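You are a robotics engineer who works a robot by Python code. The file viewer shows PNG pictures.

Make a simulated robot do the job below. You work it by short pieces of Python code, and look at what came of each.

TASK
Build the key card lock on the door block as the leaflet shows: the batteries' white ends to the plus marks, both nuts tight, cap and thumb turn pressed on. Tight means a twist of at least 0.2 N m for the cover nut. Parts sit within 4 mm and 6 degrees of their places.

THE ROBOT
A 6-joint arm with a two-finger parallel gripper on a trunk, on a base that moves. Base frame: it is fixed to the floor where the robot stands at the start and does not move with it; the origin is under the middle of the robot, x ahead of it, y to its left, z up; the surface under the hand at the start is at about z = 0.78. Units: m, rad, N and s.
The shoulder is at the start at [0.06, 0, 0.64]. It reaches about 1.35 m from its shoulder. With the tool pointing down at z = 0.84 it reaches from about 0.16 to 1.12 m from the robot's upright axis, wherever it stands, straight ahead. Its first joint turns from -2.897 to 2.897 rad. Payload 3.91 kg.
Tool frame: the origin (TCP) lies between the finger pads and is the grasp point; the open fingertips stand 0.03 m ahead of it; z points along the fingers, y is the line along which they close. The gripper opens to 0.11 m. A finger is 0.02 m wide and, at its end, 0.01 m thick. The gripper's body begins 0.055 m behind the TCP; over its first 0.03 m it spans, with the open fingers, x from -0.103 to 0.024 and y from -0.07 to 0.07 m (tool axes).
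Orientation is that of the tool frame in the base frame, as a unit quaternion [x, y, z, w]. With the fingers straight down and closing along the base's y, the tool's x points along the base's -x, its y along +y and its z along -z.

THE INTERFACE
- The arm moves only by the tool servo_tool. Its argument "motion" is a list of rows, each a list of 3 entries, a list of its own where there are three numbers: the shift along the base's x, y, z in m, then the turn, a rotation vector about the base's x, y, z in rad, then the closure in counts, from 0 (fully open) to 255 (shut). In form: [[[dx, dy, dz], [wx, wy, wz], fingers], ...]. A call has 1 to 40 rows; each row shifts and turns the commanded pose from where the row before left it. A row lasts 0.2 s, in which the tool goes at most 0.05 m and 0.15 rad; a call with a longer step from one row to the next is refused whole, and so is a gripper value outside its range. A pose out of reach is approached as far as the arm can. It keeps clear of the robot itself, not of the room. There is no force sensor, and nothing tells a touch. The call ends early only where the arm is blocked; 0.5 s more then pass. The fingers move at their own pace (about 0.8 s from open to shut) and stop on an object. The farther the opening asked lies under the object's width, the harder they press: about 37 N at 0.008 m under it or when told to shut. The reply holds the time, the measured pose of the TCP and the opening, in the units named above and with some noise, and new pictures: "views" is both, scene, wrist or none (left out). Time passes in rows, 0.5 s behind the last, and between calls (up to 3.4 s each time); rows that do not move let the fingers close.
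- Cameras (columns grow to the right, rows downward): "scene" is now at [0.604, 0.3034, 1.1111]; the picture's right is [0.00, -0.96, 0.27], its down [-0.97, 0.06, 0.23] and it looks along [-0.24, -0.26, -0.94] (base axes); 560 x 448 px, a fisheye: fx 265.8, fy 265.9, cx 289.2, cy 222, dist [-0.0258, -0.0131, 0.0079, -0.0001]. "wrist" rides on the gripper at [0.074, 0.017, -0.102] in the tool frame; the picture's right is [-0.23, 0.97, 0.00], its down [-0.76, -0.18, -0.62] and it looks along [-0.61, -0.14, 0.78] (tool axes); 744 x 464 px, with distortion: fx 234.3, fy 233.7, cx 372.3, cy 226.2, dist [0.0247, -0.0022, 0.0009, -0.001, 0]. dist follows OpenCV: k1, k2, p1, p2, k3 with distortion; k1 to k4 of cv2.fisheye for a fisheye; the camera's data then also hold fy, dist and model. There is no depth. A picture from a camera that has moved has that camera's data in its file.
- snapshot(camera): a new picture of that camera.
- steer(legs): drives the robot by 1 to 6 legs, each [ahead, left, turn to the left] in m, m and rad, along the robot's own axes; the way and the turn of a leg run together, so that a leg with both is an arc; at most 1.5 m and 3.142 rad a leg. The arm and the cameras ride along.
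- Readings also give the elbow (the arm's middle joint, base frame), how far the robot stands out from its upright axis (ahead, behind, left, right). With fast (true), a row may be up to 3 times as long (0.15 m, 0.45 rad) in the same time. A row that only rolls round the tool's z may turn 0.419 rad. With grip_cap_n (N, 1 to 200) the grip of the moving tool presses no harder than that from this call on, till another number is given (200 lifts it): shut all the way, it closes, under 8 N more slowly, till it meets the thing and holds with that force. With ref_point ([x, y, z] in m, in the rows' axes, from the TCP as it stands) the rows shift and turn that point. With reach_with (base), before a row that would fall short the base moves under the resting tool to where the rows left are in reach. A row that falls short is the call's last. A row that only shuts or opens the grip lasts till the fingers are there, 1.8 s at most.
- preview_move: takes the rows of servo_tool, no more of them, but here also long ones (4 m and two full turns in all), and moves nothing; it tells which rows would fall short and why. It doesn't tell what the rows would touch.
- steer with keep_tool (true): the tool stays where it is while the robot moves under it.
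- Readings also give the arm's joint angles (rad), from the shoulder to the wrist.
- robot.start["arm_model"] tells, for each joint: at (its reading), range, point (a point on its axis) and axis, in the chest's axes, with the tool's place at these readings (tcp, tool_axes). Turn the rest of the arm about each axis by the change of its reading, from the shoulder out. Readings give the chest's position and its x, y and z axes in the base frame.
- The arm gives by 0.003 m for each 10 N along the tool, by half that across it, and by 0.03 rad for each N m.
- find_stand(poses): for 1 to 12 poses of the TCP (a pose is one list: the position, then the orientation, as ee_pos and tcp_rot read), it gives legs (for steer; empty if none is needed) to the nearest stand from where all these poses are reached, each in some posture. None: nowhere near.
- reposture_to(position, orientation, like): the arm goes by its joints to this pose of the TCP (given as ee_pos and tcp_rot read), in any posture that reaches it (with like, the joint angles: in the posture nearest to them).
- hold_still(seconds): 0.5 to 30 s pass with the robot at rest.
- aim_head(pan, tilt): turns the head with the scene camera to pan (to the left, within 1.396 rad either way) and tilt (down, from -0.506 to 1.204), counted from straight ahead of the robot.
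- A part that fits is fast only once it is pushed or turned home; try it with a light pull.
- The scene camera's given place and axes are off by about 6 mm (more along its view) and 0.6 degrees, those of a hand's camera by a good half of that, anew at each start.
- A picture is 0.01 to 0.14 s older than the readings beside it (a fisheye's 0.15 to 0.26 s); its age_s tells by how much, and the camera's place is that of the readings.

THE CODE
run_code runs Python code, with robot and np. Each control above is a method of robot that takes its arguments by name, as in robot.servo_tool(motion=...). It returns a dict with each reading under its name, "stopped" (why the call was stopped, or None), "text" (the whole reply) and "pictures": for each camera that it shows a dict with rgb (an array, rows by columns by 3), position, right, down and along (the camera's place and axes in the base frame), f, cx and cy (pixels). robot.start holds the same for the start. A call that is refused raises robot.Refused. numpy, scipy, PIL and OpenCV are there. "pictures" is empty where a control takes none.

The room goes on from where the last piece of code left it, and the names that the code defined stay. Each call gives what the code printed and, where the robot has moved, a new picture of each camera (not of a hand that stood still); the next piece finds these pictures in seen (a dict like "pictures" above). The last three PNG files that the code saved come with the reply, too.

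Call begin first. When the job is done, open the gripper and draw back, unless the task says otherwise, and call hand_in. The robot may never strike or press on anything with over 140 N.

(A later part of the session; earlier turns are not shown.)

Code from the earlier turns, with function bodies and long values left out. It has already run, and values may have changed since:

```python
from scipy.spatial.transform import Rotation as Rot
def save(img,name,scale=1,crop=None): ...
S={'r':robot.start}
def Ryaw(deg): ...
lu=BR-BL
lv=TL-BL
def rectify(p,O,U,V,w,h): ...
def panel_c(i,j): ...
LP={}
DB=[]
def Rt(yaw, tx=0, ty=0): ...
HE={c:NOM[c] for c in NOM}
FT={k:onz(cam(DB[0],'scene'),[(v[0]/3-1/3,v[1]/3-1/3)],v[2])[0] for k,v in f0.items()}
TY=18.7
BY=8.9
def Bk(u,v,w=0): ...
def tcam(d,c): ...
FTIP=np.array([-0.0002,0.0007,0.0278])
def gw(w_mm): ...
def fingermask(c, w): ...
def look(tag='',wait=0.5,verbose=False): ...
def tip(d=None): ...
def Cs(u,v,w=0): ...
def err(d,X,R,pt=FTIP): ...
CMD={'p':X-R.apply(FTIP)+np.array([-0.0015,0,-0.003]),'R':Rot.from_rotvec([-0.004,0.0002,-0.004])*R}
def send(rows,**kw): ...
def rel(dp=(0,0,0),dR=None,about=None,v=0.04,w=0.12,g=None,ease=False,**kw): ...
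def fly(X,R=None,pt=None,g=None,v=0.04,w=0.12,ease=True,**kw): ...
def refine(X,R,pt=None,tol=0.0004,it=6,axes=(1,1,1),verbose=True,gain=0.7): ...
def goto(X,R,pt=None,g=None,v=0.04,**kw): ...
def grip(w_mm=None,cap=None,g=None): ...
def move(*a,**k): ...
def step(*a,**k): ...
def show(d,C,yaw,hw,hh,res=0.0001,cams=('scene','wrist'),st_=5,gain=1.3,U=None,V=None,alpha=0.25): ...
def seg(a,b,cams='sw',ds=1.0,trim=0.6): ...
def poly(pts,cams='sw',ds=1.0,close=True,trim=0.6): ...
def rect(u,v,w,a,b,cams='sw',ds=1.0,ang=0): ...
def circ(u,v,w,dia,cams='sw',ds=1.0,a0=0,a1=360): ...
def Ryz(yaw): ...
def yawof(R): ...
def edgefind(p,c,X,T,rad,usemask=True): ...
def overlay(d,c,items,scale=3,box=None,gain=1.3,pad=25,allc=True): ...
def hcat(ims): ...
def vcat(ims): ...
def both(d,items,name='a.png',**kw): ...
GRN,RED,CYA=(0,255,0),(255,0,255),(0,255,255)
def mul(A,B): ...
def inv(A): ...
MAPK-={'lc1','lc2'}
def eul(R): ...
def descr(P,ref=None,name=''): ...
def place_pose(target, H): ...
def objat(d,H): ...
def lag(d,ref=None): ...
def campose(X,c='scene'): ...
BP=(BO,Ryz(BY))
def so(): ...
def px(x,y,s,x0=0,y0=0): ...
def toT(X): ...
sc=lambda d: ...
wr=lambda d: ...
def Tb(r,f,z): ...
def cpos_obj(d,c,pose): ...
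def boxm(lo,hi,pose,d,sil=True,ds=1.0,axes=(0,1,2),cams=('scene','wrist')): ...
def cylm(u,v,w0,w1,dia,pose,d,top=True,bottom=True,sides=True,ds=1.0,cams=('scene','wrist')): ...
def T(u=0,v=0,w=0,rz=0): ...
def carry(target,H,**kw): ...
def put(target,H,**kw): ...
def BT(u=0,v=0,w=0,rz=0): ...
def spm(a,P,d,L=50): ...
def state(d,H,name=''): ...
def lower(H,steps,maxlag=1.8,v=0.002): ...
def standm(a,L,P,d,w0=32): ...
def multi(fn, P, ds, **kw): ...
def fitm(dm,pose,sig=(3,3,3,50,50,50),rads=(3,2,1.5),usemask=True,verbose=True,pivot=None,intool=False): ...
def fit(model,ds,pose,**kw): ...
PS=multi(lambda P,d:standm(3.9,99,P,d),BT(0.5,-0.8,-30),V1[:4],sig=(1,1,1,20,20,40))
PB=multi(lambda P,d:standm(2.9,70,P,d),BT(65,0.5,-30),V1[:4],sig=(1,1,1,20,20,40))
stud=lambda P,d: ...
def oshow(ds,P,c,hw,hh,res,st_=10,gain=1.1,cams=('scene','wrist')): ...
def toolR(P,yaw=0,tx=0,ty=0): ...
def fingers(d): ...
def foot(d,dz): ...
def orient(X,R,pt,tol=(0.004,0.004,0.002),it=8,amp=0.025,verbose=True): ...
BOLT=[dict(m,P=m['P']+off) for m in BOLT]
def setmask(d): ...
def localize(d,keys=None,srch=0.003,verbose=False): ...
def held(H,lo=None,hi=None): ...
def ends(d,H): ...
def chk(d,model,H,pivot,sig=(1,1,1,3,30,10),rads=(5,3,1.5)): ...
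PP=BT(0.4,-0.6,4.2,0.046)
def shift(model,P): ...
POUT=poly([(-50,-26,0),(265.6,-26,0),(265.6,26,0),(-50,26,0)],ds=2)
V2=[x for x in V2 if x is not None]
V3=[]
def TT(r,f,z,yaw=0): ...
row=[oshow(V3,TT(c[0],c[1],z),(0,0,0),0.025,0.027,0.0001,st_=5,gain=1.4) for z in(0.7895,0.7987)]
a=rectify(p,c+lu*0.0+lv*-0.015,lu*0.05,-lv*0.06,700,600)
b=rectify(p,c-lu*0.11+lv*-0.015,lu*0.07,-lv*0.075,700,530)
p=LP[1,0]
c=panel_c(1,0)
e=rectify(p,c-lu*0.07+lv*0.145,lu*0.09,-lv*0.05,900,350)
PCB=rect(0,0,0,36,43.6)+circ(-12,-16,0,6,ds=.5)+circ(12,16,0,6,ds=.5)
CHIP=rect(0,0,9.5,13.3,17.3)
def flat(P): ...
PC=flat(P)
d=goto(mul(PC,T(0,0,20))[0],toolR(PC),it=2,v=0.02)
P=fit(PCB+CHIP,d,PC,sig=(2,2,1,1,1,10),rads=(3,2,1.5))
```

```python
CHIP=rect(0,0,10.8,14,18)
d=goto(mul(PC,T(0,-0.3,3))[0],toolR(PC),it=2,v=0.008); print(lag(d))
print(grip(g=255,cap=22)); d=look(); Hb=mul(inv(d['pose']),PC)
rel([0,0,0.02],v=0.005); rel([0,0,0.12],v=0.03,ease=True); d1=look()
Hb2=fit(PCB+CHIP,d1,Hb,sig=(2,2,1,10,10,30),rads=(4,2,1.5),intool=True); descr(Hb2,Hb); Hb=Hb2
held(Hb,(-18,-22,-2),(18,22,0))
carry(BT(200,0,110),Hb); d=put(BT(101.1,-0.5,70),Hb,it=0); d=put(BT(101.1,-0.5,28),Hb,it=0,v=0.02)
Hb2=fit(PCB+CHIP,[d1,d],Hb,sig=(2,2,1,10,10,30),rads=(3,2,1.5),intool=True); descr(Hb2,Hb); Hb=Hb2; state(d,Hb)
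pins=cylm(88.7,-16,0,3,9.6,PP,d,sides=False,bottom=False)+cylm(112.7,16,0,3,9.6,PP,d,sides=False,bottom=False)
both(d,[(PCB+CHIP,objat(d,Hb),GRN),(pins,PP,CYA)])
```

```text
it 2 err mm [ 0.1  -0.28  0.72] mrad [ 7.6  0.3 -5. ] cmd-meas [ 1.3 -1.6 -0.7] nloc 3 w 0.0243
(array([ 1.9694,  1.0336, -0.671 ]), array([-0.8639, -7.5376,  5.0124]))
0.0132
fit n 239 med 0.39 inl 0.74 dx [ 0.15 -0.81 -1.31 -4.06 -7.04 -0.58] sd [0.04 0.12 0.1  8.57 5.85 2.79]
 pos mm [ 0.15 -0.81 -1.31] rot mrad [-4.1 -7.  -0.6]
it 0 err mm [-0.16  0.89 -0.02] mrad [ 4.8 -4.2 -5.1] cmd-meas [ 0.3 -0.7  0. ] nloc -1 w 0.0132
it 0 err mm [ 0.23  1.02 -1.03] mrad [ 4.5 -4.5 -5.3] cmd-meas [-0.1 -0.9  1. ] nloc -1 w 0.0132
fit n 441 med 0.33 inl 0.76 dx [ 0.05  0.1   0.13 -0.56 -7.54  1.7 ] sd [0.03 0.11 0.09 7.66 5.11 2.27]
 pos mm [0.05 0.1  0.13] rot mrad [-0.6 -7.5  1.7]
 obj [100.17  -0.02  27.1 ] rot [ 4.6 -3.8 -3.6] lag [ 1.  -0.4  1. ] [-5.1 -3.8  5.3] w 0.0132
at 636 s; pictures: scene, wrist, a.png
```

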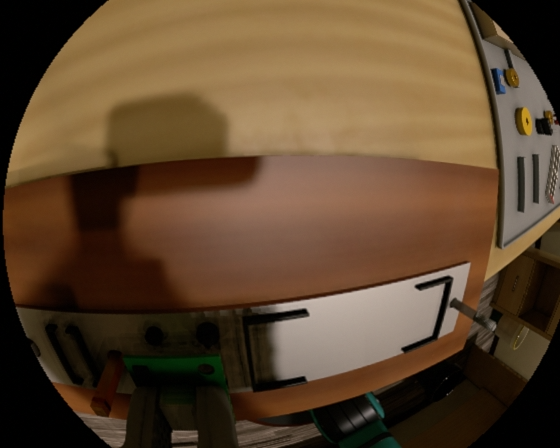

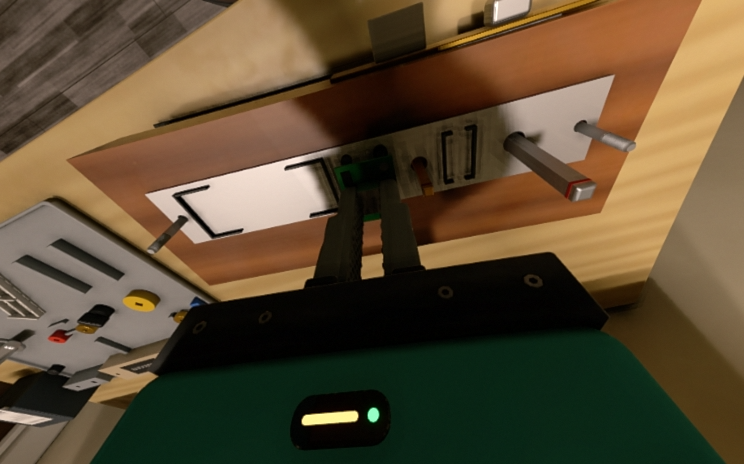

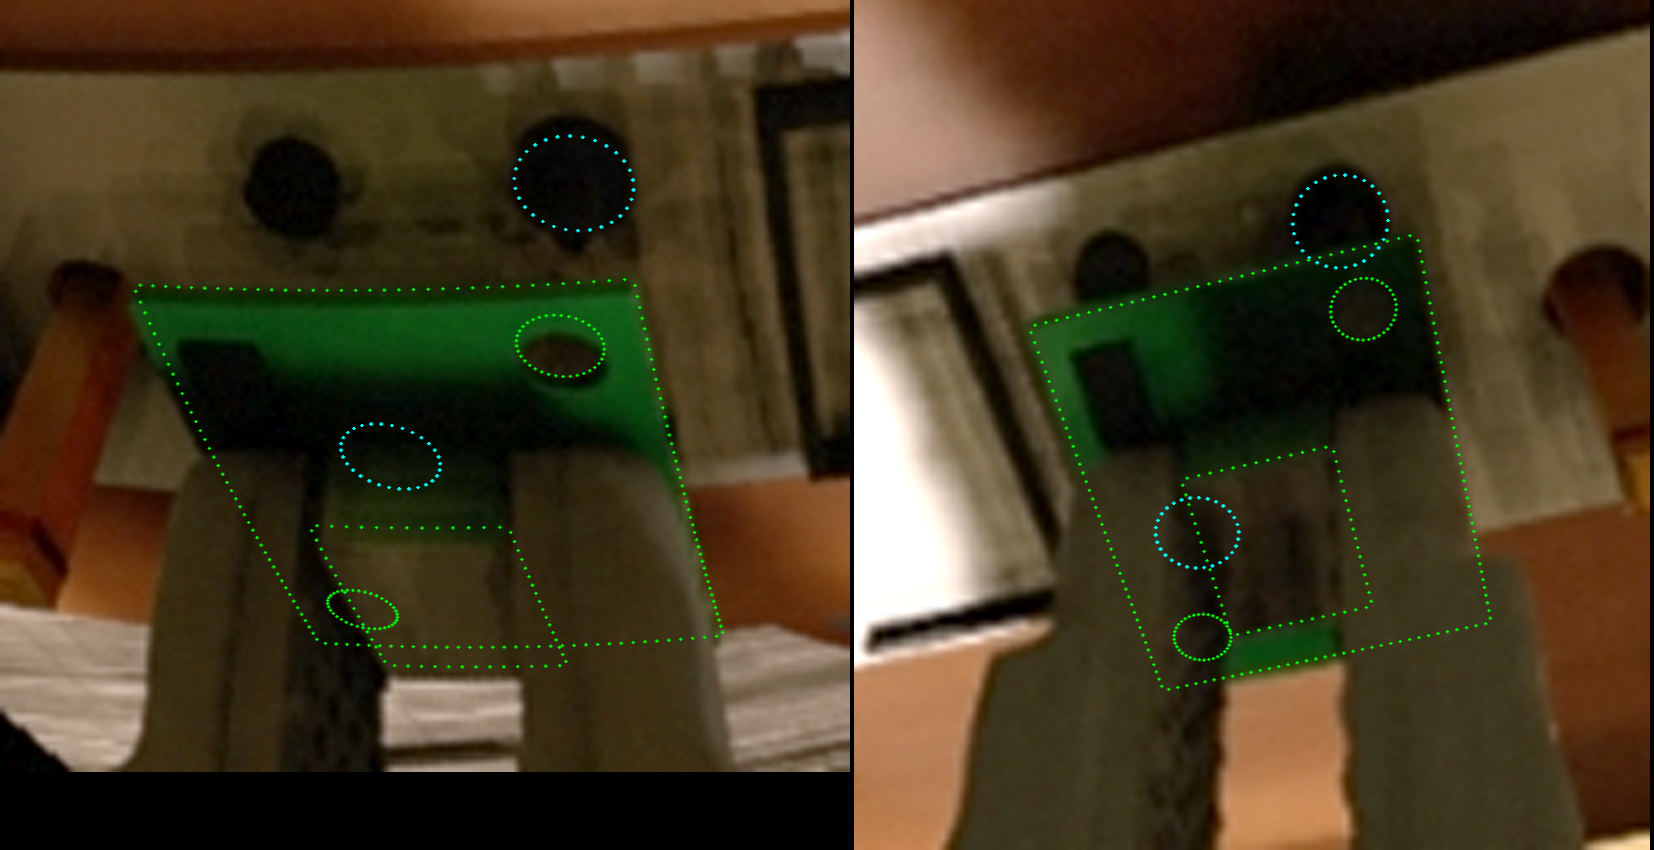

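```python
Hb=(Hb[0],mul(inv(d['pose']),BP)[1]*Rot.from_rotvec([0.004,0,-0.0036]))
tg=mul(PP,T(100.7,0,13))
d=put(tg,Hb,v=0.008,it=6); state(d,Hb)
d=lower(Hb,[3,3,2,1.5,1.5,1.5],maxlag=1.3)
both(d,[(PCB,objat(d,Hb),GRN),(pins,PP,CYA)],gain=2)
```

```text
it 3 err mm [-0.01 -0.18  0.01] mrad [ 0.5 -3.9 -4.4] cmd-meas [ 0.2 -0.9 -0.9] nloc -1 w 0.0132
 obj [101.28  -0.55  17.21] rot [ 3.9 -0.1 -3.6] lag [ 0.9 -0.1 -0.9] [-3.9  0.1  4.4] w 0.0132
 obj [101.1    0.33  13.74] rot [ 3.8 -0.1 -3.2] lag [ 1.1 -0.9 -0.5] [-3.8  0.1  4. ] w 0.0132
 obj [101.18   0.41   9.66] rot [ 4.6 -0.4 -3.2] lag [ 1.  -1.   0.6] [-4.6  0.4  4. ] w 0.0132
 obj [100.53   0.28   8.99] rot [ 1.7  4.7 -2.7] lag [ 1.6 -0.9 -0.7] [-1.7 -4.7  3.5] w 0.0132
 obj [100.57   0.27   8.97] rot [ 0.9  6.1 -3.7] lag [ 1.6 -0.9 -2.2] [-0.9 -6.1  4.5] w 0.0132
 obj [101.08  -0.99   8.84] rot [ 2.5  4.8 -2.4] lag [ 1.1  0.4 -3.6] [-2.5 -4.8  3.2] w 0.0132
resisted
at 646 s; pictures: scene, wrist, a.png
```

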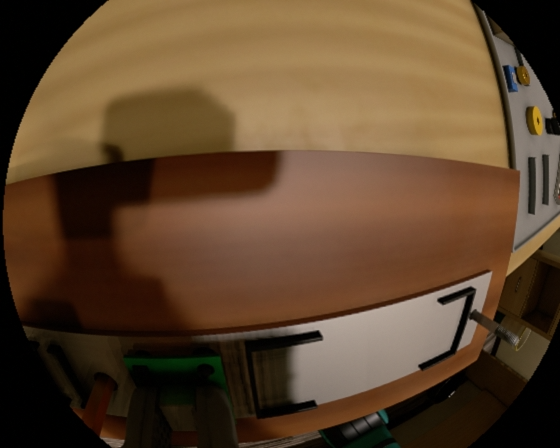

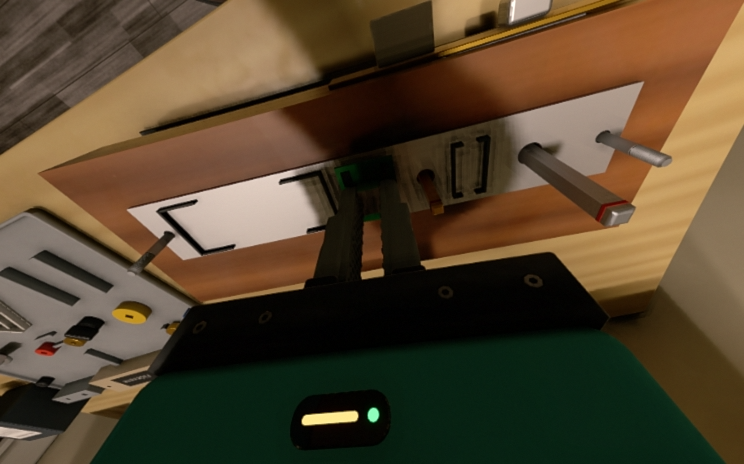

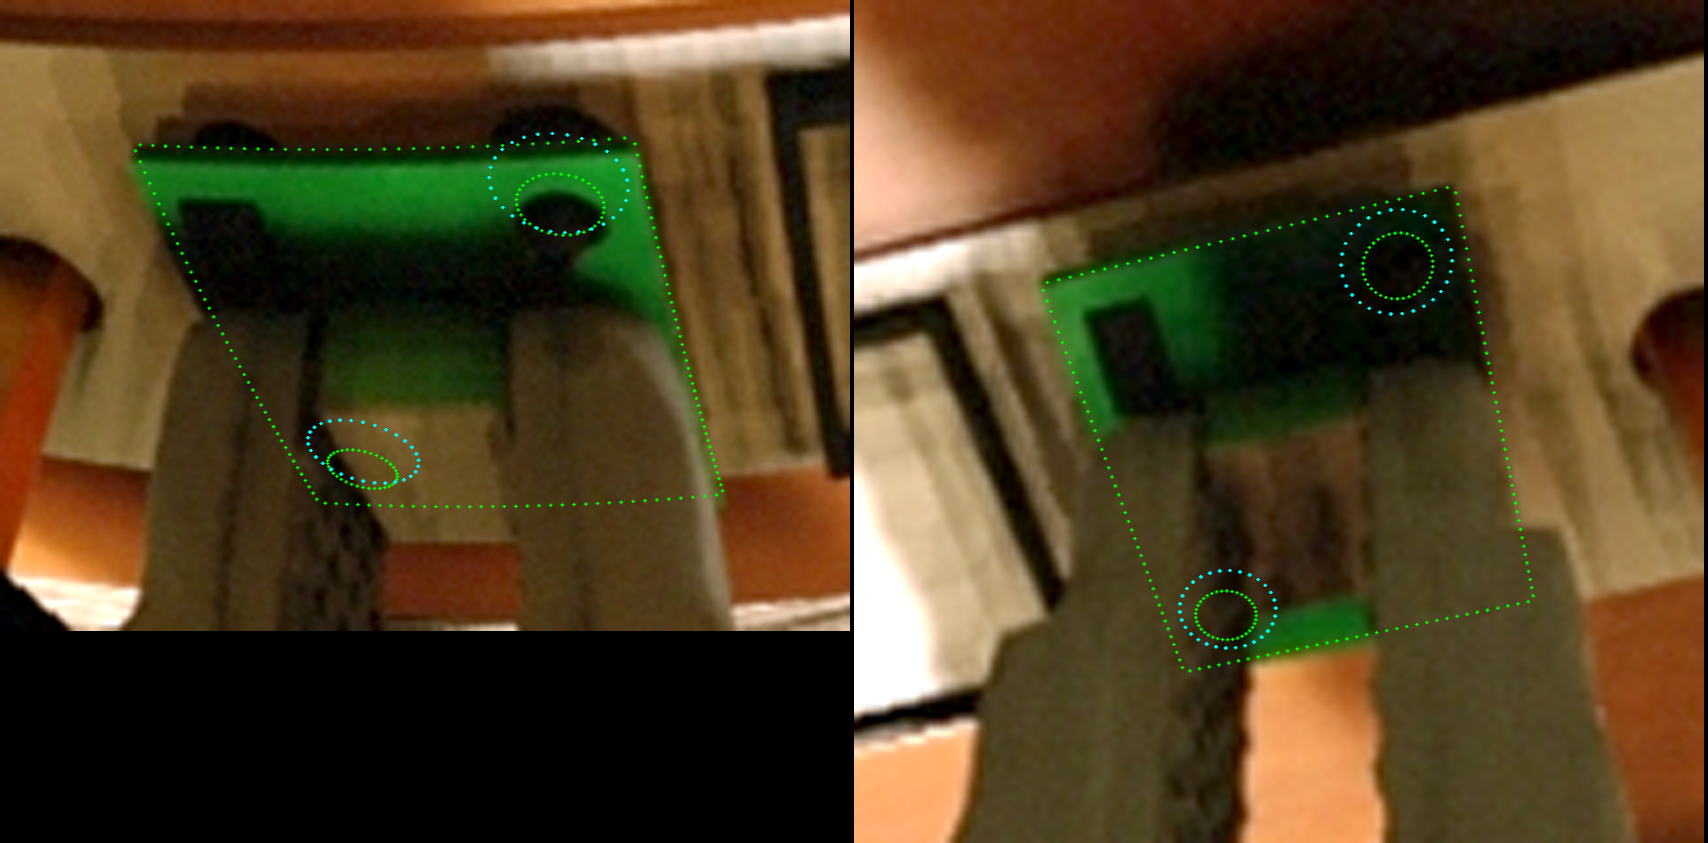

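```python
rel([0,0,0.003],v=0.002); print(grip(22)); held(None)
rel([0,0,0.075],v=0.015,ease=True); d=look()
d2=goto(Bk(90,-70,85),Ryaw(BY),it=0)
P=fit(PCB+CHIP,[d,d2],mul(PP,T(100.7,0,6)),sig=(2,2,2,30,30,30),rads=(3,2,1.5)); descr(P,PP,'pcb')
a=overlay(d2,'scene',[(PCB,P,GRN)],scale=7)
MOT=lambda P,d: boxm((-7.7,-16,-15),(7.7,16,0),P,d)+rect(0,0,0.6,10,14)
PM=multi(MOT,TT(0.2304,0.678,0.8022,-7),V3,sig=(2,2,2,2,2,30)); descr(PM); print(toT(PM[0]))
save(hcat([a]+[overlay(x,'scene',[(MOT(PM,x),PM,GRN)],scale=6,allc=False,pad=12) for x in V3[:3]]),'a.png')
```

```text
0.022
it 0 err mm [-0.06  1.41  0.38] mrad [ 3.1  0.5 -0.2] cmd-meas [ 0.  -1.3 -0.4] nloc -1 w 0.022
fit n 1056 med 0.23 inl 0.9 dx [ 0.08 -0.76 -0.09 -5.55 -0.04 -9.29] sd [0.03 0.03 0.07 3.36 4.23 1.67]
pcb pos mm [100.78  -0.76   5.91] rot mrad [-5.5 -0.  -9.3]
fit n 1059 med 0.37 inl 0.78 dx [  0.46   0.01   0.42  -1.06  -1.9  -37.83] sd [0.03 0.04 0.08 1.91 1.81 2.74]
 [ 0.7162 -0.0013  0.8026] yaw 9.53 up [   0.7    2.1 1000. ]
[0.2309 0.6779 0.8026]
at 653 s; pictures: scene, wrist
```

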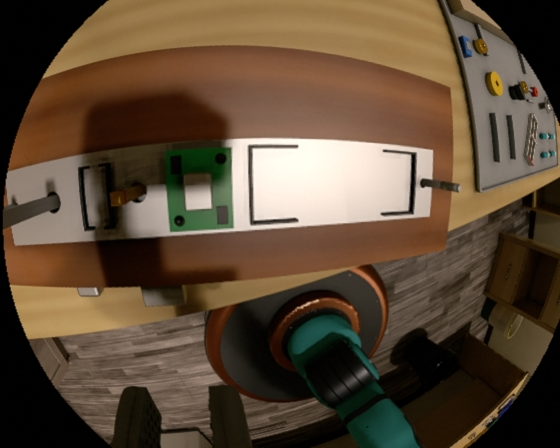

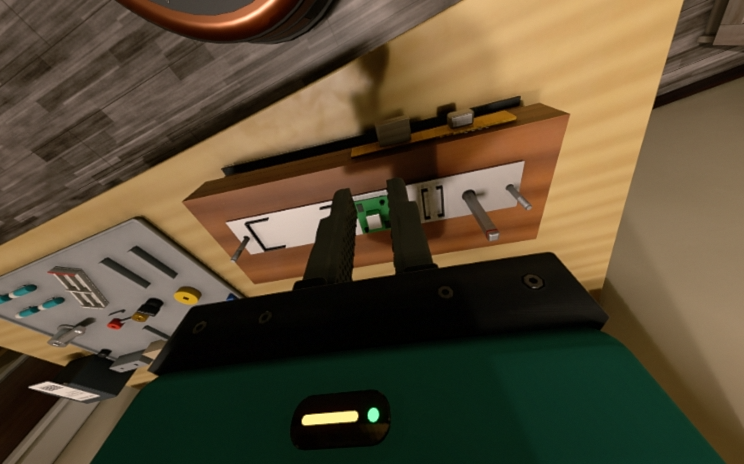

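View /workdir/runs/start0/a.png

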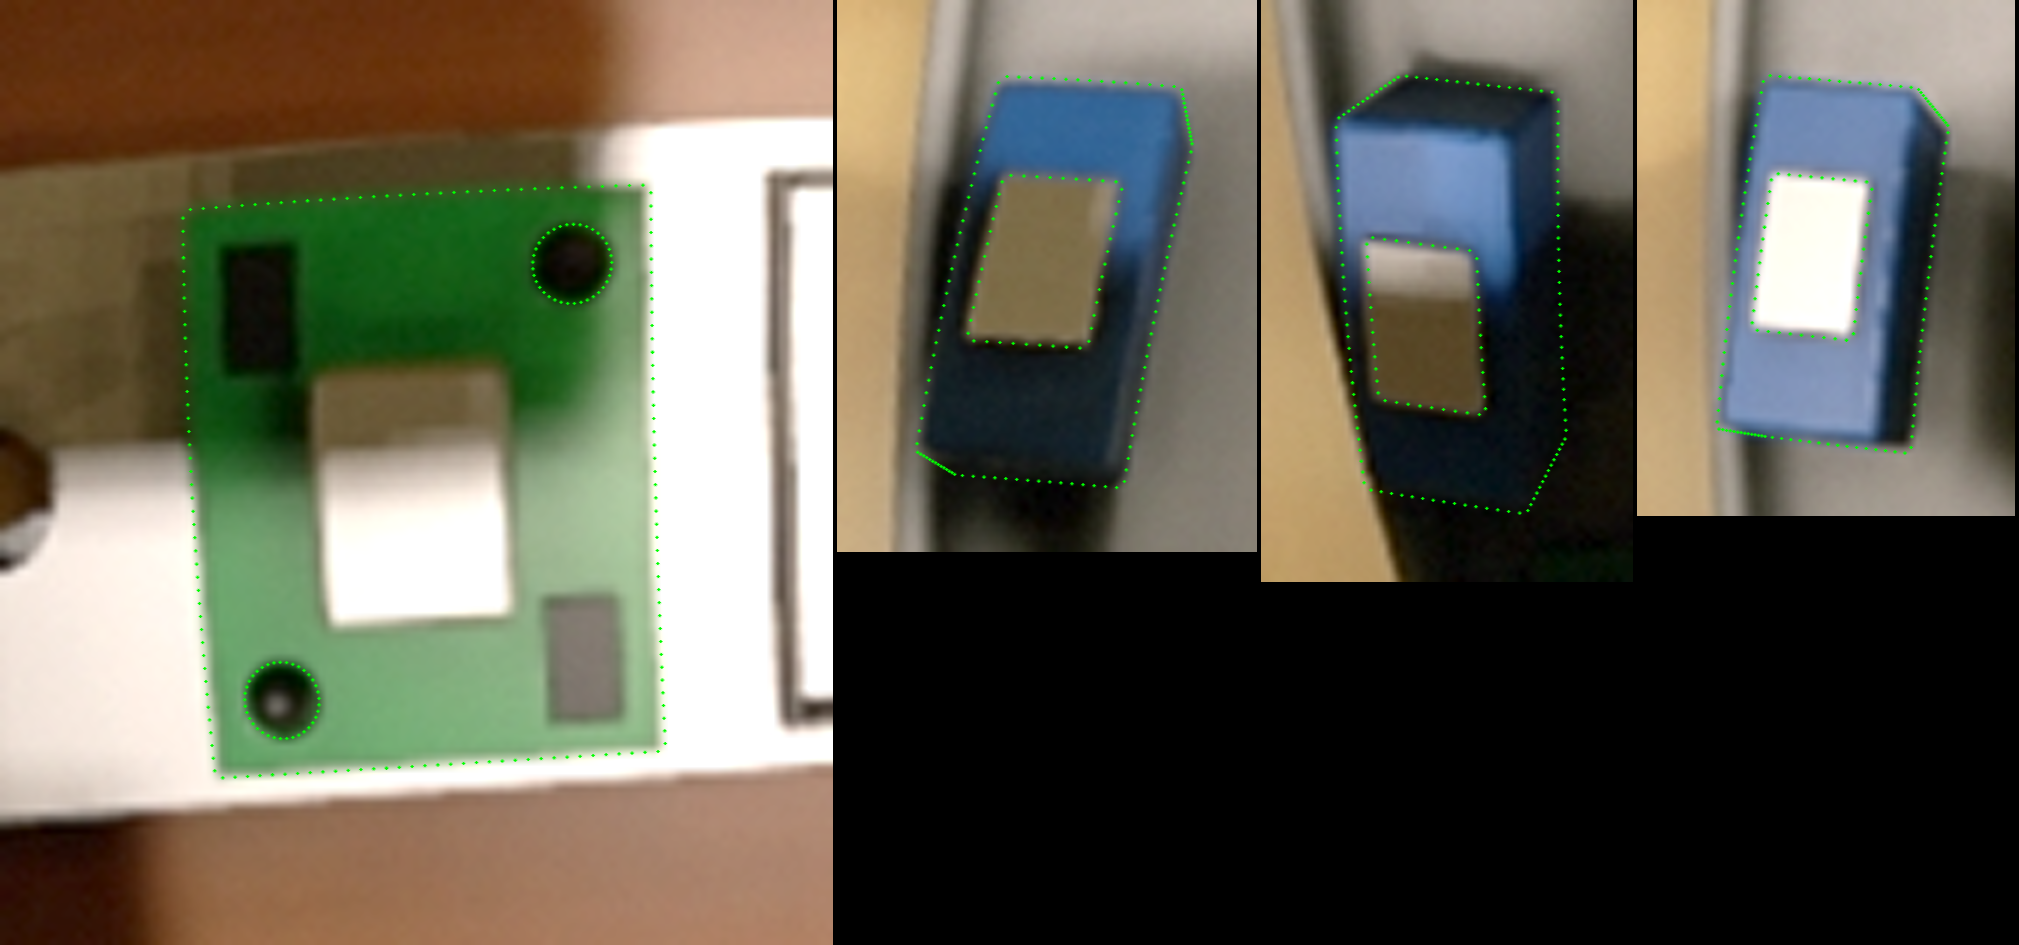

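```python
_save=save
def save(img,name,scale=1,crop=None):
    if crop is None and max(img.shape[:2])*scale>1900: scale=1900/max(img.shape[:2])
    _save(img,name,scale,crop)
MOT=lambda P,d: boxm((-7.5,-15.5,-15),(7.5,15.5,0),P,d)+rect(0,0,0.6,10,14)
PM=flat(multi(MOT,flat(PM),V3,sig=(2,2,2,2,2,30))); descr(PM)
MAPK.discard('blue')
def over(P,yaw,w_open,h=70,off=(0,0),hh=15,**kw):
    fly(tip(S['d'])*[1,1,0]+[0,0,max(tip(S['d'])[2],0.985)] if S['d']['r']['t']==S['r']['t'] else CMD['p']+CMD['R'].apply(FTIP))
    R=toolR(P,yaw,**kw); X=mul(P,T(off[0],off[1],h))[0]
    fly([X[0]-0.03,X[1]+0.03,0.985],R,g=gw(w_open)); fly(X,R)
    return goto(mul(P,T(off[0],off[1],hh))[0],R,it=2,v=0.02)
d=over(PM,-90,41,off=(2.5,0),hh=10)
P=multi(MOT,PM,[d],sig=(2,2,1,1,1,10)); descr(P,PM)
both(d,[(MOT(P,d),P,GRN),foot(d,17)],allc=False)
```

```text
fit n 1046 med 0.35 inl 0.77 dx [ 0.    0.07  0.17 -0.86 -3.16 -9.26] sd [0.03 0.04 0.09 1.89 1.84 3.07]
 [ 0.7163 -0.0013  0.8028] yaw 9.0 up [   0.    0. 1000.]
it 2 err mm [-0.59  0.52  0.48] mrad [-1.8 -3.1 -2.2] cmd-meas [ 0.1 -1.8  0.3] nloc 4 w 0.0411
fit n 228 med 0.45 inl 0.74 dx [0.16 0.25 0.31 0.06 0.06 3.71] sd [0.07 0.07 0.08 0.99 1.   6.56]
 pos mm [0.16 0.25 0.31] rot mrad [0.1 0.1 3.7]
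at 666 s; pictures: scene, wrist, a.png
```

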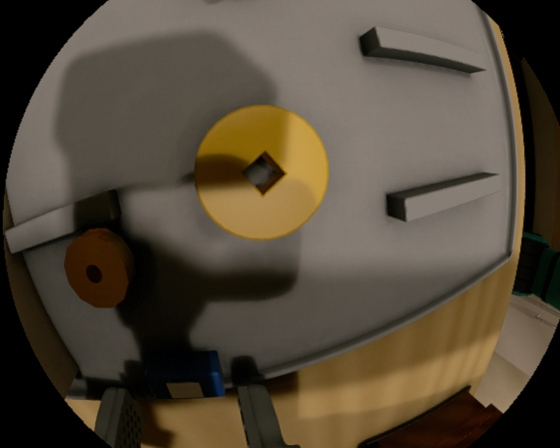

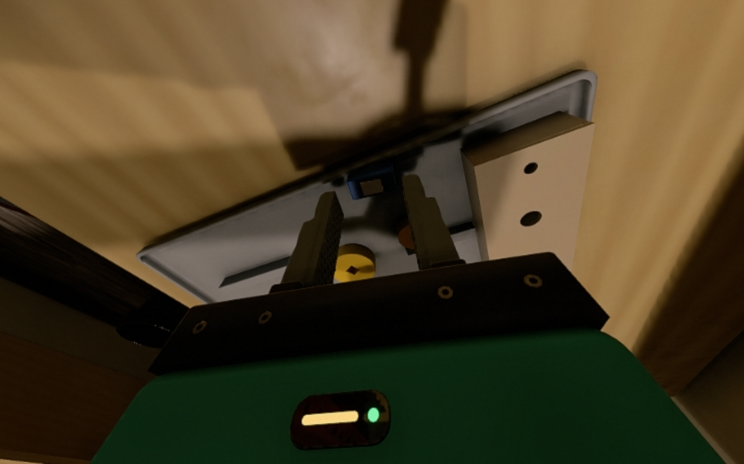

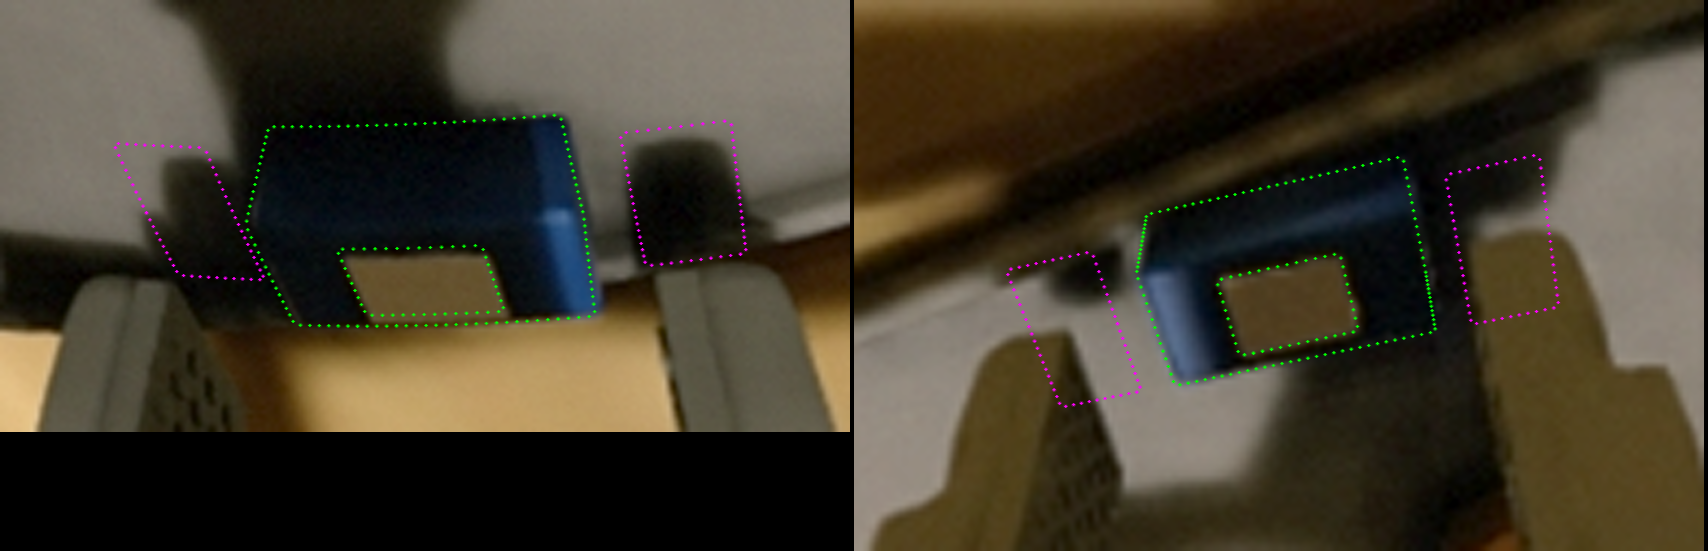

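```python
d=goto(mul(PM,T(2.5,0,-7.5))[0],toolR(PM,-90),it=2,v=0.008); print(lag(d))
print(grip(g=255,cap=22)); d=look(); Hb=mul(inv(d['pose']),PM)
rel([0,0,0.02],v=0.005); rel([0,0,0.16],v=0.03,ease=True); d1=look()
def infit(fn,H,ds,sig=(1.5,1.5,1,5,5,20),rads=(3,2,1.5),**kw):
    H2=fitm([(d,fn(objat(d,H),d)) for d in ds],H,sig=sig,rads=rads,intool=True,**kw); descr(H2,H,'in-hand change'); return H2
held(Hb,(-8,-16,-15),(8,16,0))
carry(BT(200,0,125),Hb); carry(mul(PP,T(36.9,0,110)),Hb); d2=look(); d=put(mul(PP,T(36.9,0,30)),Hb,it=1,v=0.02)
Hb=infit(MOT,Hb,[d1,d2,d]); state(d,Hb)
POCK=rect(36.9,0,3.5,17,33.4)
both(d,[(MOT(objat(d,Hb),d),objat(d,Hb),GRN),(POCK,PP,CYA)],allc=False,gain=1.8)
```

```text
it 0 err mm [ 0.18 -0.17  0.11] mrad [-1.6 -3.6 -1.9] cmd-meas [-0.1  0.1 -0.1] nloc 3 w 0.0411
(array([-0.1906, -0.1473, -0.105 ]), array([-3.3469,  2.1224,  1.9172]))
0.0312
it 1 err mm [-0.28  0.38  0.39] mrad [-6.4 -2.7  2.2] cmd-meas [ 0.6 -0.9 -0.4] nloc -1 w 0.0312
fit n 514 med 0.17 inl 0.88 dx [ 0.79  0.32 -0.56 -0.24  5.24 22.24] sd [0.04 0.05 0.04 3.21 4.13 3.89]
in-hand change pos mm [ 0.79  0.32 -0.56] rot mrad [-0.2  5.2 22.2]
 obj [37.67 -0.46 34.04] rot [ 1.4 -1.5 25.2] lag [ 0.8  0.4 -0.4] [-1.7  6.7 -2.2] w 0.0312
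at 685 s; pictures: scene, wrist, a.png
```

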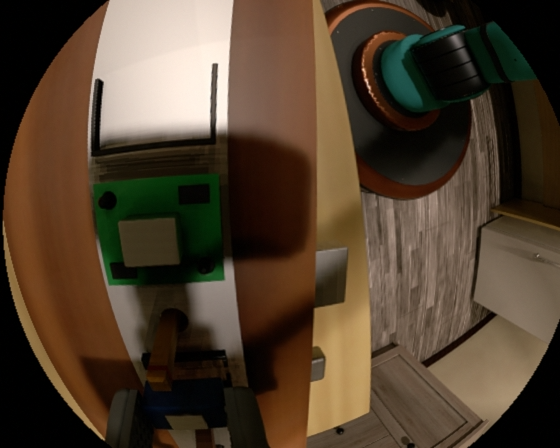

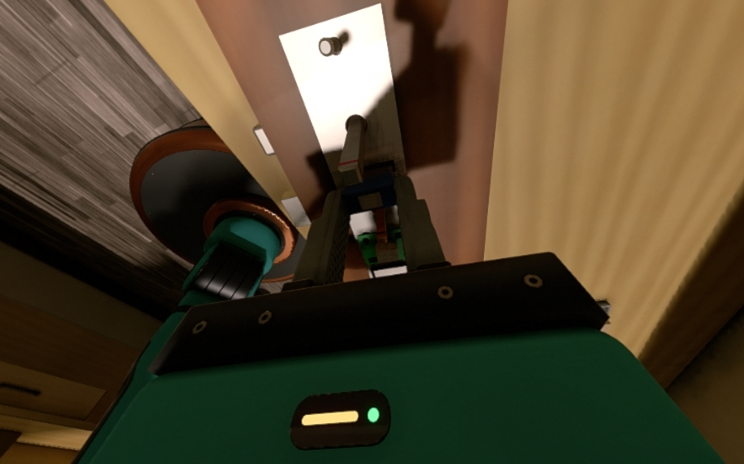

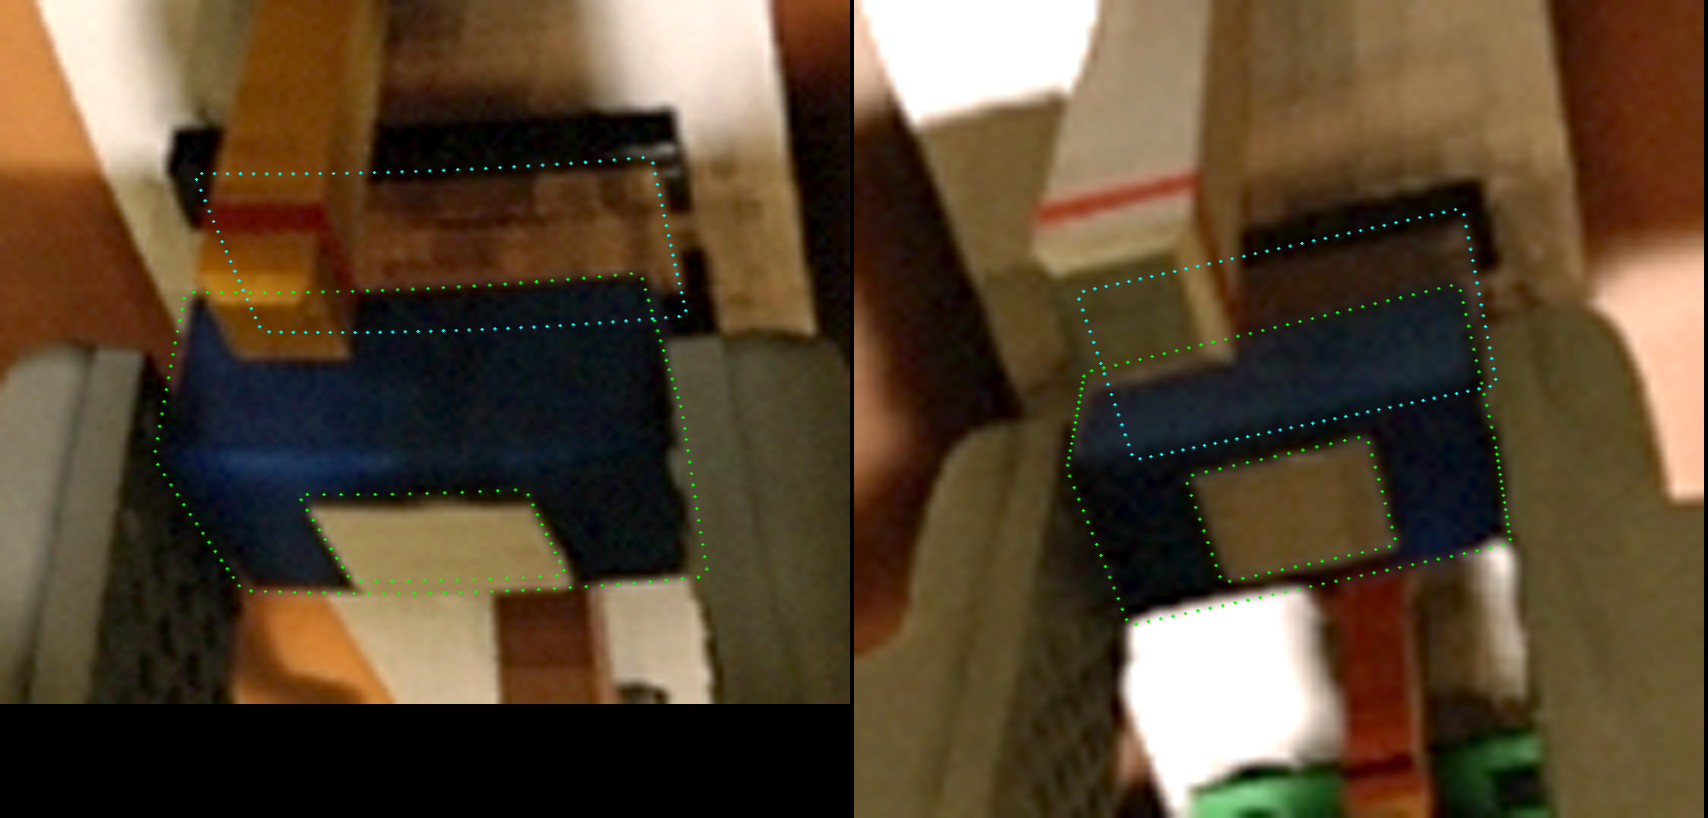

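```python
Hb=mul(Hb,T(0,0,0,-0.8))
d=put(mul(PP,T(36.9,0,21.5)),Hb,v=0.006,it=6); state(d,Hb)
d=lower(Hb,[2,2,2,1.5,1.5],maxlag=1.3)
```

```text
it 6 err mm [-0.37 -0.76  0.29] mrad [-1.7 -0.8  2.2] cmd-meas [ 0.2 -0.7  0.2] nloc -1 w 0.0311
 obj [38.   -1.06 25.99] rot [ 0.5 -1.8  3. ] lag [0.7 0.  0.2] [-0.5  1.8 -2.2] w 0.0311
 obj [38.58 -1.04 24.3 ] rot [ 0.7 -1.6  2.9] lag [ 0.1  0.  -0.1] [-0.7  1.6 -2.1] w 0.0311
 obj [37.4  -1.03 22.56] rot [ 0.8 -1.7  3.1] lag [ 1.3  0.  -0.4] [-0.8  1.7 -2.3] w 0.0311
 obj [36.44 -1.05 20.78] rot [ 1.1 -1.5  2.8] lag [ 2.2  0.  -0.6] [-1.1  1.5 -2. ] w 0.0311
 obj [37.61 -1.04 20.5 ] rot [1.  0.4 3. ] lag [ 1.1  0.  -1.8] [-1.  -0.4 -2.2] w 0.0311
resisted
at 697 s; pictures: scene, wrist
```

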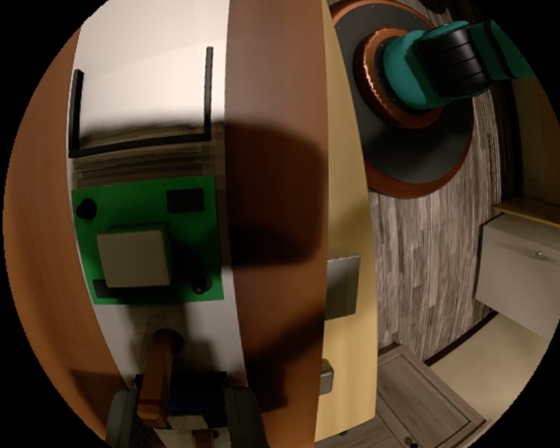

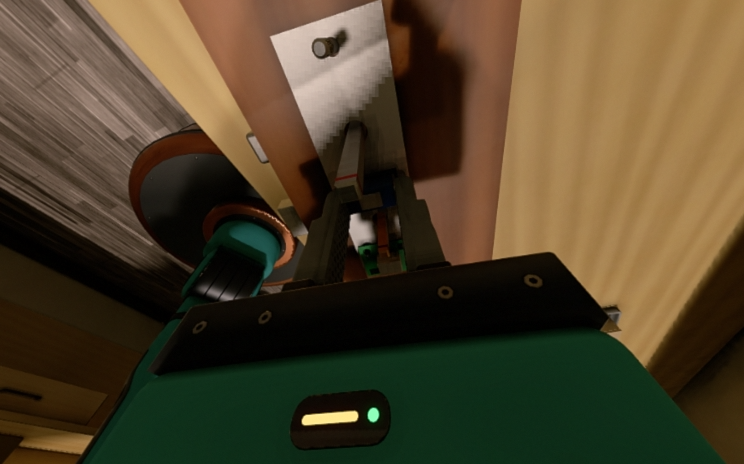

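```python
rel([0,0,0.0014],v=0.002); print(grip(40)); held(None)
rel([0,0,0.075],v=0.015,ease=True); V4=[look()]
V4.append(goto(Bk(40,-75,100),Ryaw(BY),it=0)); V4.append(goto(Bk(20,-30,100),Rt(BY,0,-15),it=0)); V4.append(goto(Bk(-50,0,100),Ryaw(BY-90),it=0))
P=multi(MOT,mul(PP,T(36.9,0,16)),V4,sig=(2,2,2,30,30,30)); descr(P,PP,'motor')
def spindles(V):
    global PS,PB
    PS=multi(lambda P,d:standm(3.9,99,P,d,w0=50),PS,V,sig=(0.5,0.5,0.5,30,30,60),rads=(5,3,1.5)); descr(PS,BP,'steel'); descr(mul(PS,T(0,0,99)),BP,'  top')
    PB=multi(lambda P,d:standm(2.9,70,P,d,w0=48),PB,V,sig=(0.5,0.5,0.5,30,30,60),rads=(5,3,1.5)); descr(PB,BP,'brass'); descr(mul(PB,T(0,0,70)),BP,'  top')
spindles(V4)
save(vcat([overlay(x,'scene',[(MOT(P,x),P,GRN),(standm(3.9,99,PS,x,50),PS,RED),(standm(2.9,70,PB,x,48),PB,RED)],scale=5,allc=False,pad=12) for x in V4[1:3]]),'a.png')
save(hcat([overlay(x,'scene',[(MOT(P,x),P,GRN),(standm(3.9,99,PS,x,50),PS,RED),(standm(2.9,70,PB,x,48),PB,RED)],scale=4,allc=False,pad=12) for x in V4[3:]]),'b.png')
```

```text
0.0402
it 0 err mm [0.34 0.66 0.81] mrad [ 1.4 -3.7 -3.8] cmd-meas [-0.2 -0.6 -0.8] nloc -1 w 0.0402
it 0 err mm [-0.26  0.16  1.46] mrad [4.2 1.9 3.3] cmd-meas [ 0.2 -0.  -1.5] nloc -1 w 0.0402
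it 0 err mm [-0.16  1.42 -0.45] mrad [-6.3 -5.9  1.6] cmd-meas [ 0.3 -1.6  0.5] nloc -1 w 0.0402
fit n 1118 med 0.41 inl 0.72 dx [  0.21  -0.55   0.68   2.3  -15.08  26.82] sd [0.03 0.04 0.08 5.34 6.32 3.04]
motor pos mm [37.11 -0.55 16.68] rot mrad [  2.3 -15.1  26.8]
fit n 1033 med 0.35 inl 0.8 dx [ 0.2  -0.22  0.24 -4.37 -4.81 54.04] sd [0.17 0.12 0.07 1.4  2.03 7.51]
steel pos mm [  1.06  -0.09 -28.59] rot mrad [ 1.5 -0.  30.9]
  top pos mm [ 1.06 -0.24 70.41] rot mrad [ 1.5 -0.  30.9]
fit n 670 med 0.33 inl 0.84 dx [ 0.08  0.24  1.14  3.96 -4.85  9.55] sd [ 0.26  0.28  0.12  4.24  4.1  15.9 ]
brass pos mm [ 65.73   0.22 -30.05] rot mrad [-7.  -9.8 11.5]
  top pos mm [65.04  0.71 39.94] rot mrad [-7.  -9.8 11.5]
at 715 s; pictures: scene, wrist, a.png, b.png
```

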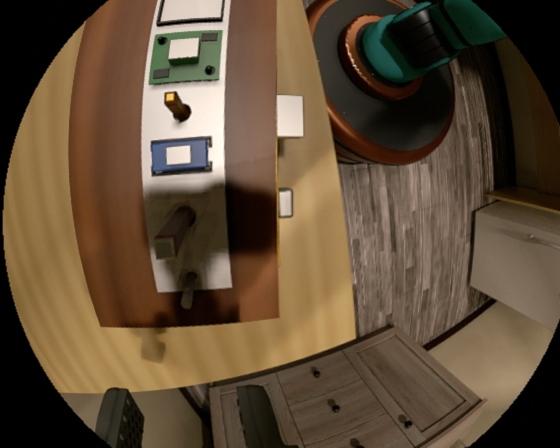

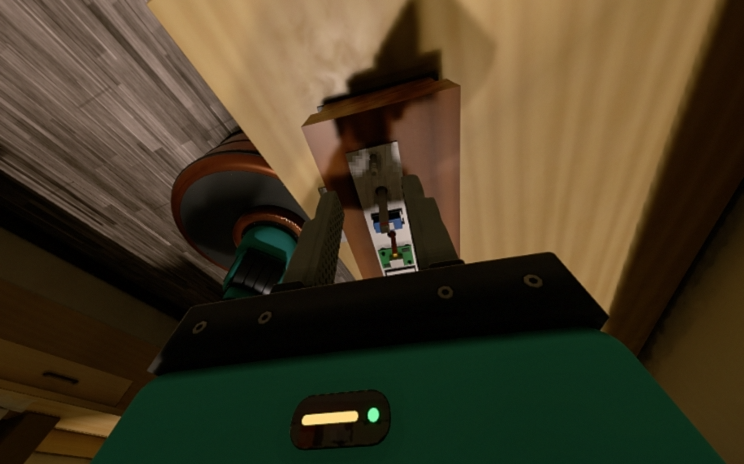

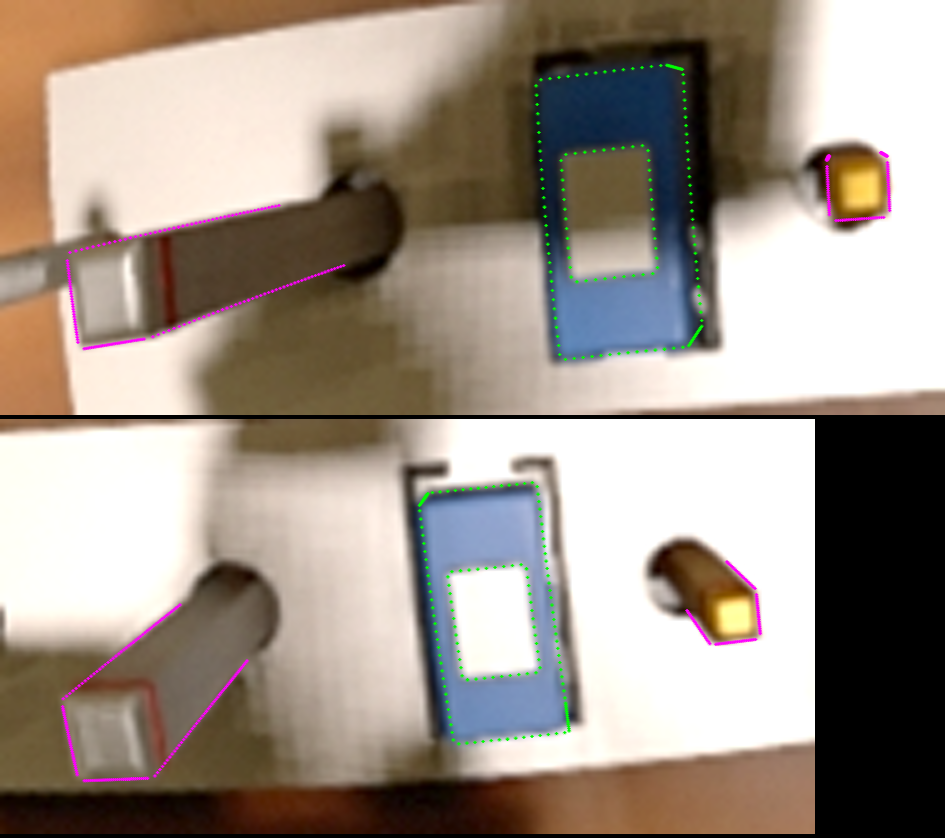

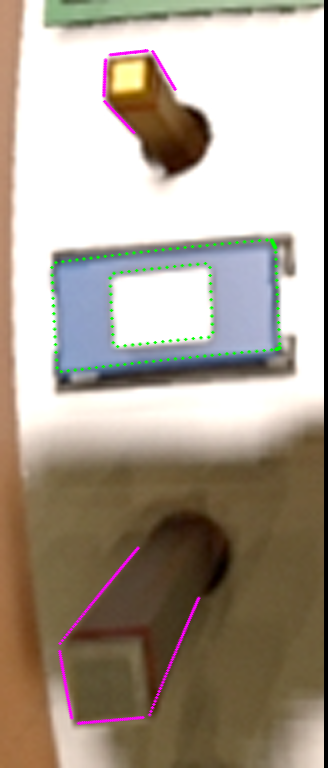

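```python
REDM=lambda P,d: cylm(0,0,-13,0,24.2,P,d)+rect(0,0,0,7.4,7.4,ds=0.3)
YELM=lambda P,d: cylm(0,0,-13.5,0,42,P,d,ds=2)+rect(0,0,0,9.4,9.4,ds=0.3)
Vr=[x for x in DB if abs(toT(x['r']['ee_pos'])[0]-0.5)<0.1 and abs(toT(x['r']['ee_pos'])[1]-0.66)<0.06 and x['r']['ee_pos'][2]<0.93 and x['r']['t']<515 and 'pose' in x]
Vr=Vr[::max(1,len(Vr)//6)]; print(len(Vr))
PRd=multi(REDM,TT(0.5314,0.642,0.8003,27),Vr,sig=(2,2,2,2,2,100)); descr(PRd); print(toT(PRd[0])); PRd=flat(PRd)
PY=multi(YELM,TT(0.3048,0.6278,0.8006,31),V3,sig=(2,2,2,2,2,100)); descr(PY); print(toT(PY[0])); PY=flat(PY)
MAPK.discard('red')
d=over(PRd,-90,36,hh=10)
P=multi(REDM,PRd,[d],sig=(2,2,1,1,1,30)); descr(P,PRd)
both(d,[(REDM(P,d),P,GRN),foot(d,20)],allc=False)
```

```text
7
fit n 2388 med 0.35 inl 0.77 dx [ -0.16  -0.58   0.18   2.    -0.41 -59.92] sd [0.02 0.02 0.03 1.74 1.75 8.43]
 [ 0.778  -0.2978  0.8005] yaw 42.27 up [  -1.7   -1.1 1000. ]
[0.5315 0.6414 0.8005]
fit n 1510 med 0.24 inl 0.89 dx [-0.16 -0.11 -0.22  1.01  0.24  9.67] sd [0.02 0.02 0.05 1.75 1.76 7.71]
 [ 0.6922 -0.0874  0.8004] yaw 50.25 up [  -0.5   -0.9 1000. ]
[0.3047 0.6276 0.8004]
it 2 err mm [-0.16  0.05 -0.21] mrad [  1.7 -10.7  -2.7] cmd-meas [ 1.3 -3.3  0.6] nloc 3 w 0.0359
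fit n 339 med 0.46 inl 0.76 dx [-0.43 -0.19  0.65  0.03 -0.13 28.86] sd [ 0.07  0.07  0.09  1.    1.   24.36]
 pos mm [-0.43 -0.19  0.65] rot mrad [ 0.  -0.1 28.9]
at 731 s; pictures: scene, wrist, a.png
```

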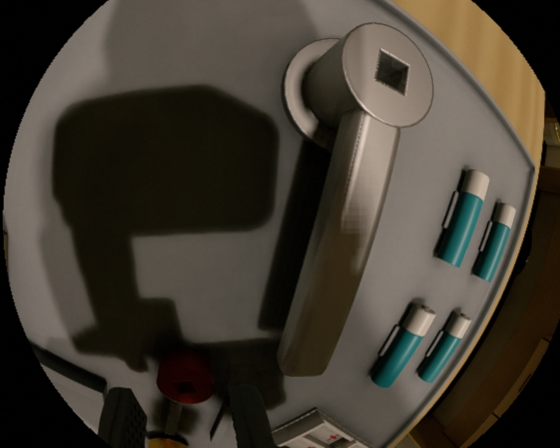

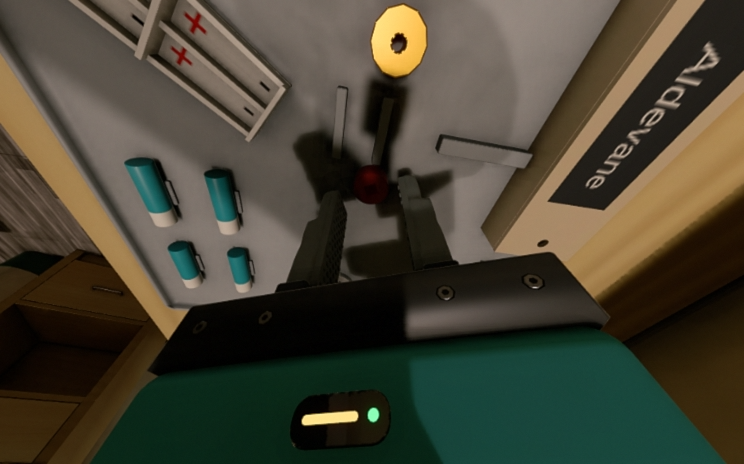

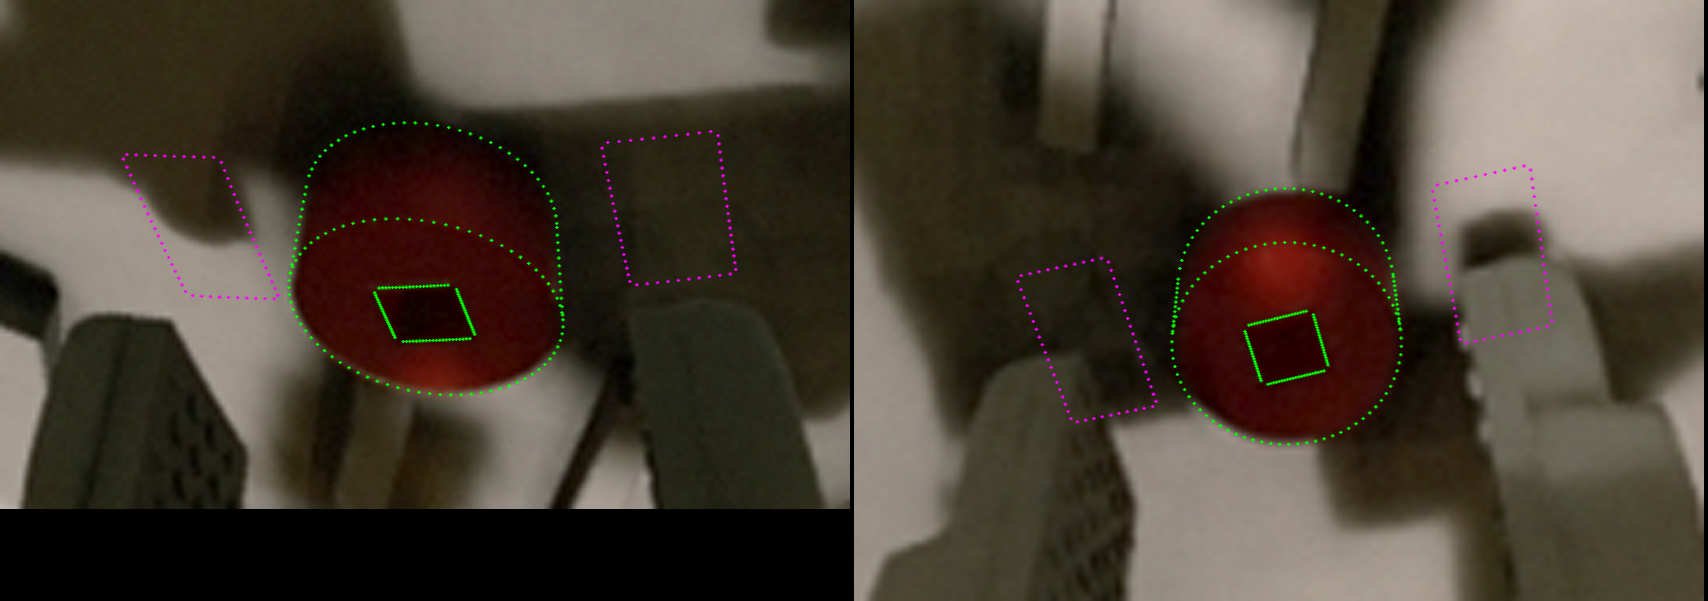

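```python
d=goto(mul(PRd,T(0,0,-9))[0],toolR(PRd,-90),it=2,v=0.008); print(lag(d))
print(grip(g=255,cap=22)); d=look(); Hb=mul(inv(d['pose']),PRd)
rel([0,0,0.02],v=0.005); d0=look(); rel([0,0,0.16],v=0.03,ease=True); d1=look()
held(Hb,(-12,-12,-13),(12,12,0))
carry(BT(250,60,125),Hb); d3=look(); carry(BT(65,0.7,110),Hb); d2=look(); d=put(BT(65,0.7,64),Hb,it=1,v=0.02)
Hb=infit(REDM,Hb,[d0,d1,d2,d3,d],sig=(1.5,1.5,1,5,5,60)); state(d,Hb)
a=[overlay(x,c,[(REDM(objat(x,Hb),x),objat(x,Hb),GRN)]+([(standm(2.9,70,PB,x,48),PB,RED)] if x is d else []),scale=7,allc=False,gain=1.8,pad=10) for x in (d3,d) for c in HE]
save(hcat(a),'a.png')
```

```text
it 2 err mm [0.17 0.47 0.07] mrad [  1.5 -10.5  -3.3] cmd-meas [ 0.7 -3.7  0.2] nloc 3 w 0.0359
(array([ 3.7182, -0.211 ,  0.222 ]), array([-10.5862,   0.1445,   3.2867]))
0.0226
it 1 err mm [-0.37  0.81  0.39] mrad [-4.4 -3.9  4.2] cmd-meas [ 0.2 -1.9 -0.4] nloc -1 w 0.0226
fit n 1112 med 0.46 inl 0.7 dx [-0.89 -0.29  0.86 -1.28 -2.18 69.98] sd [ 0.03  0.04  0.03  4.14  2.91 15.38]
in-hand change pos mm [-0.89 -0.29  0.86] rot mrad [-1.3 -2.2 70. ]
 obj [63.25  0.17 65.24] rot [ 1.7 -7.2 74.2] lag [ 1.8 -0.2 -0.4] [-3.1  4.9 -4.2] w 0.0226
at 755 s; pictures: scene, wrist, a.png
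```

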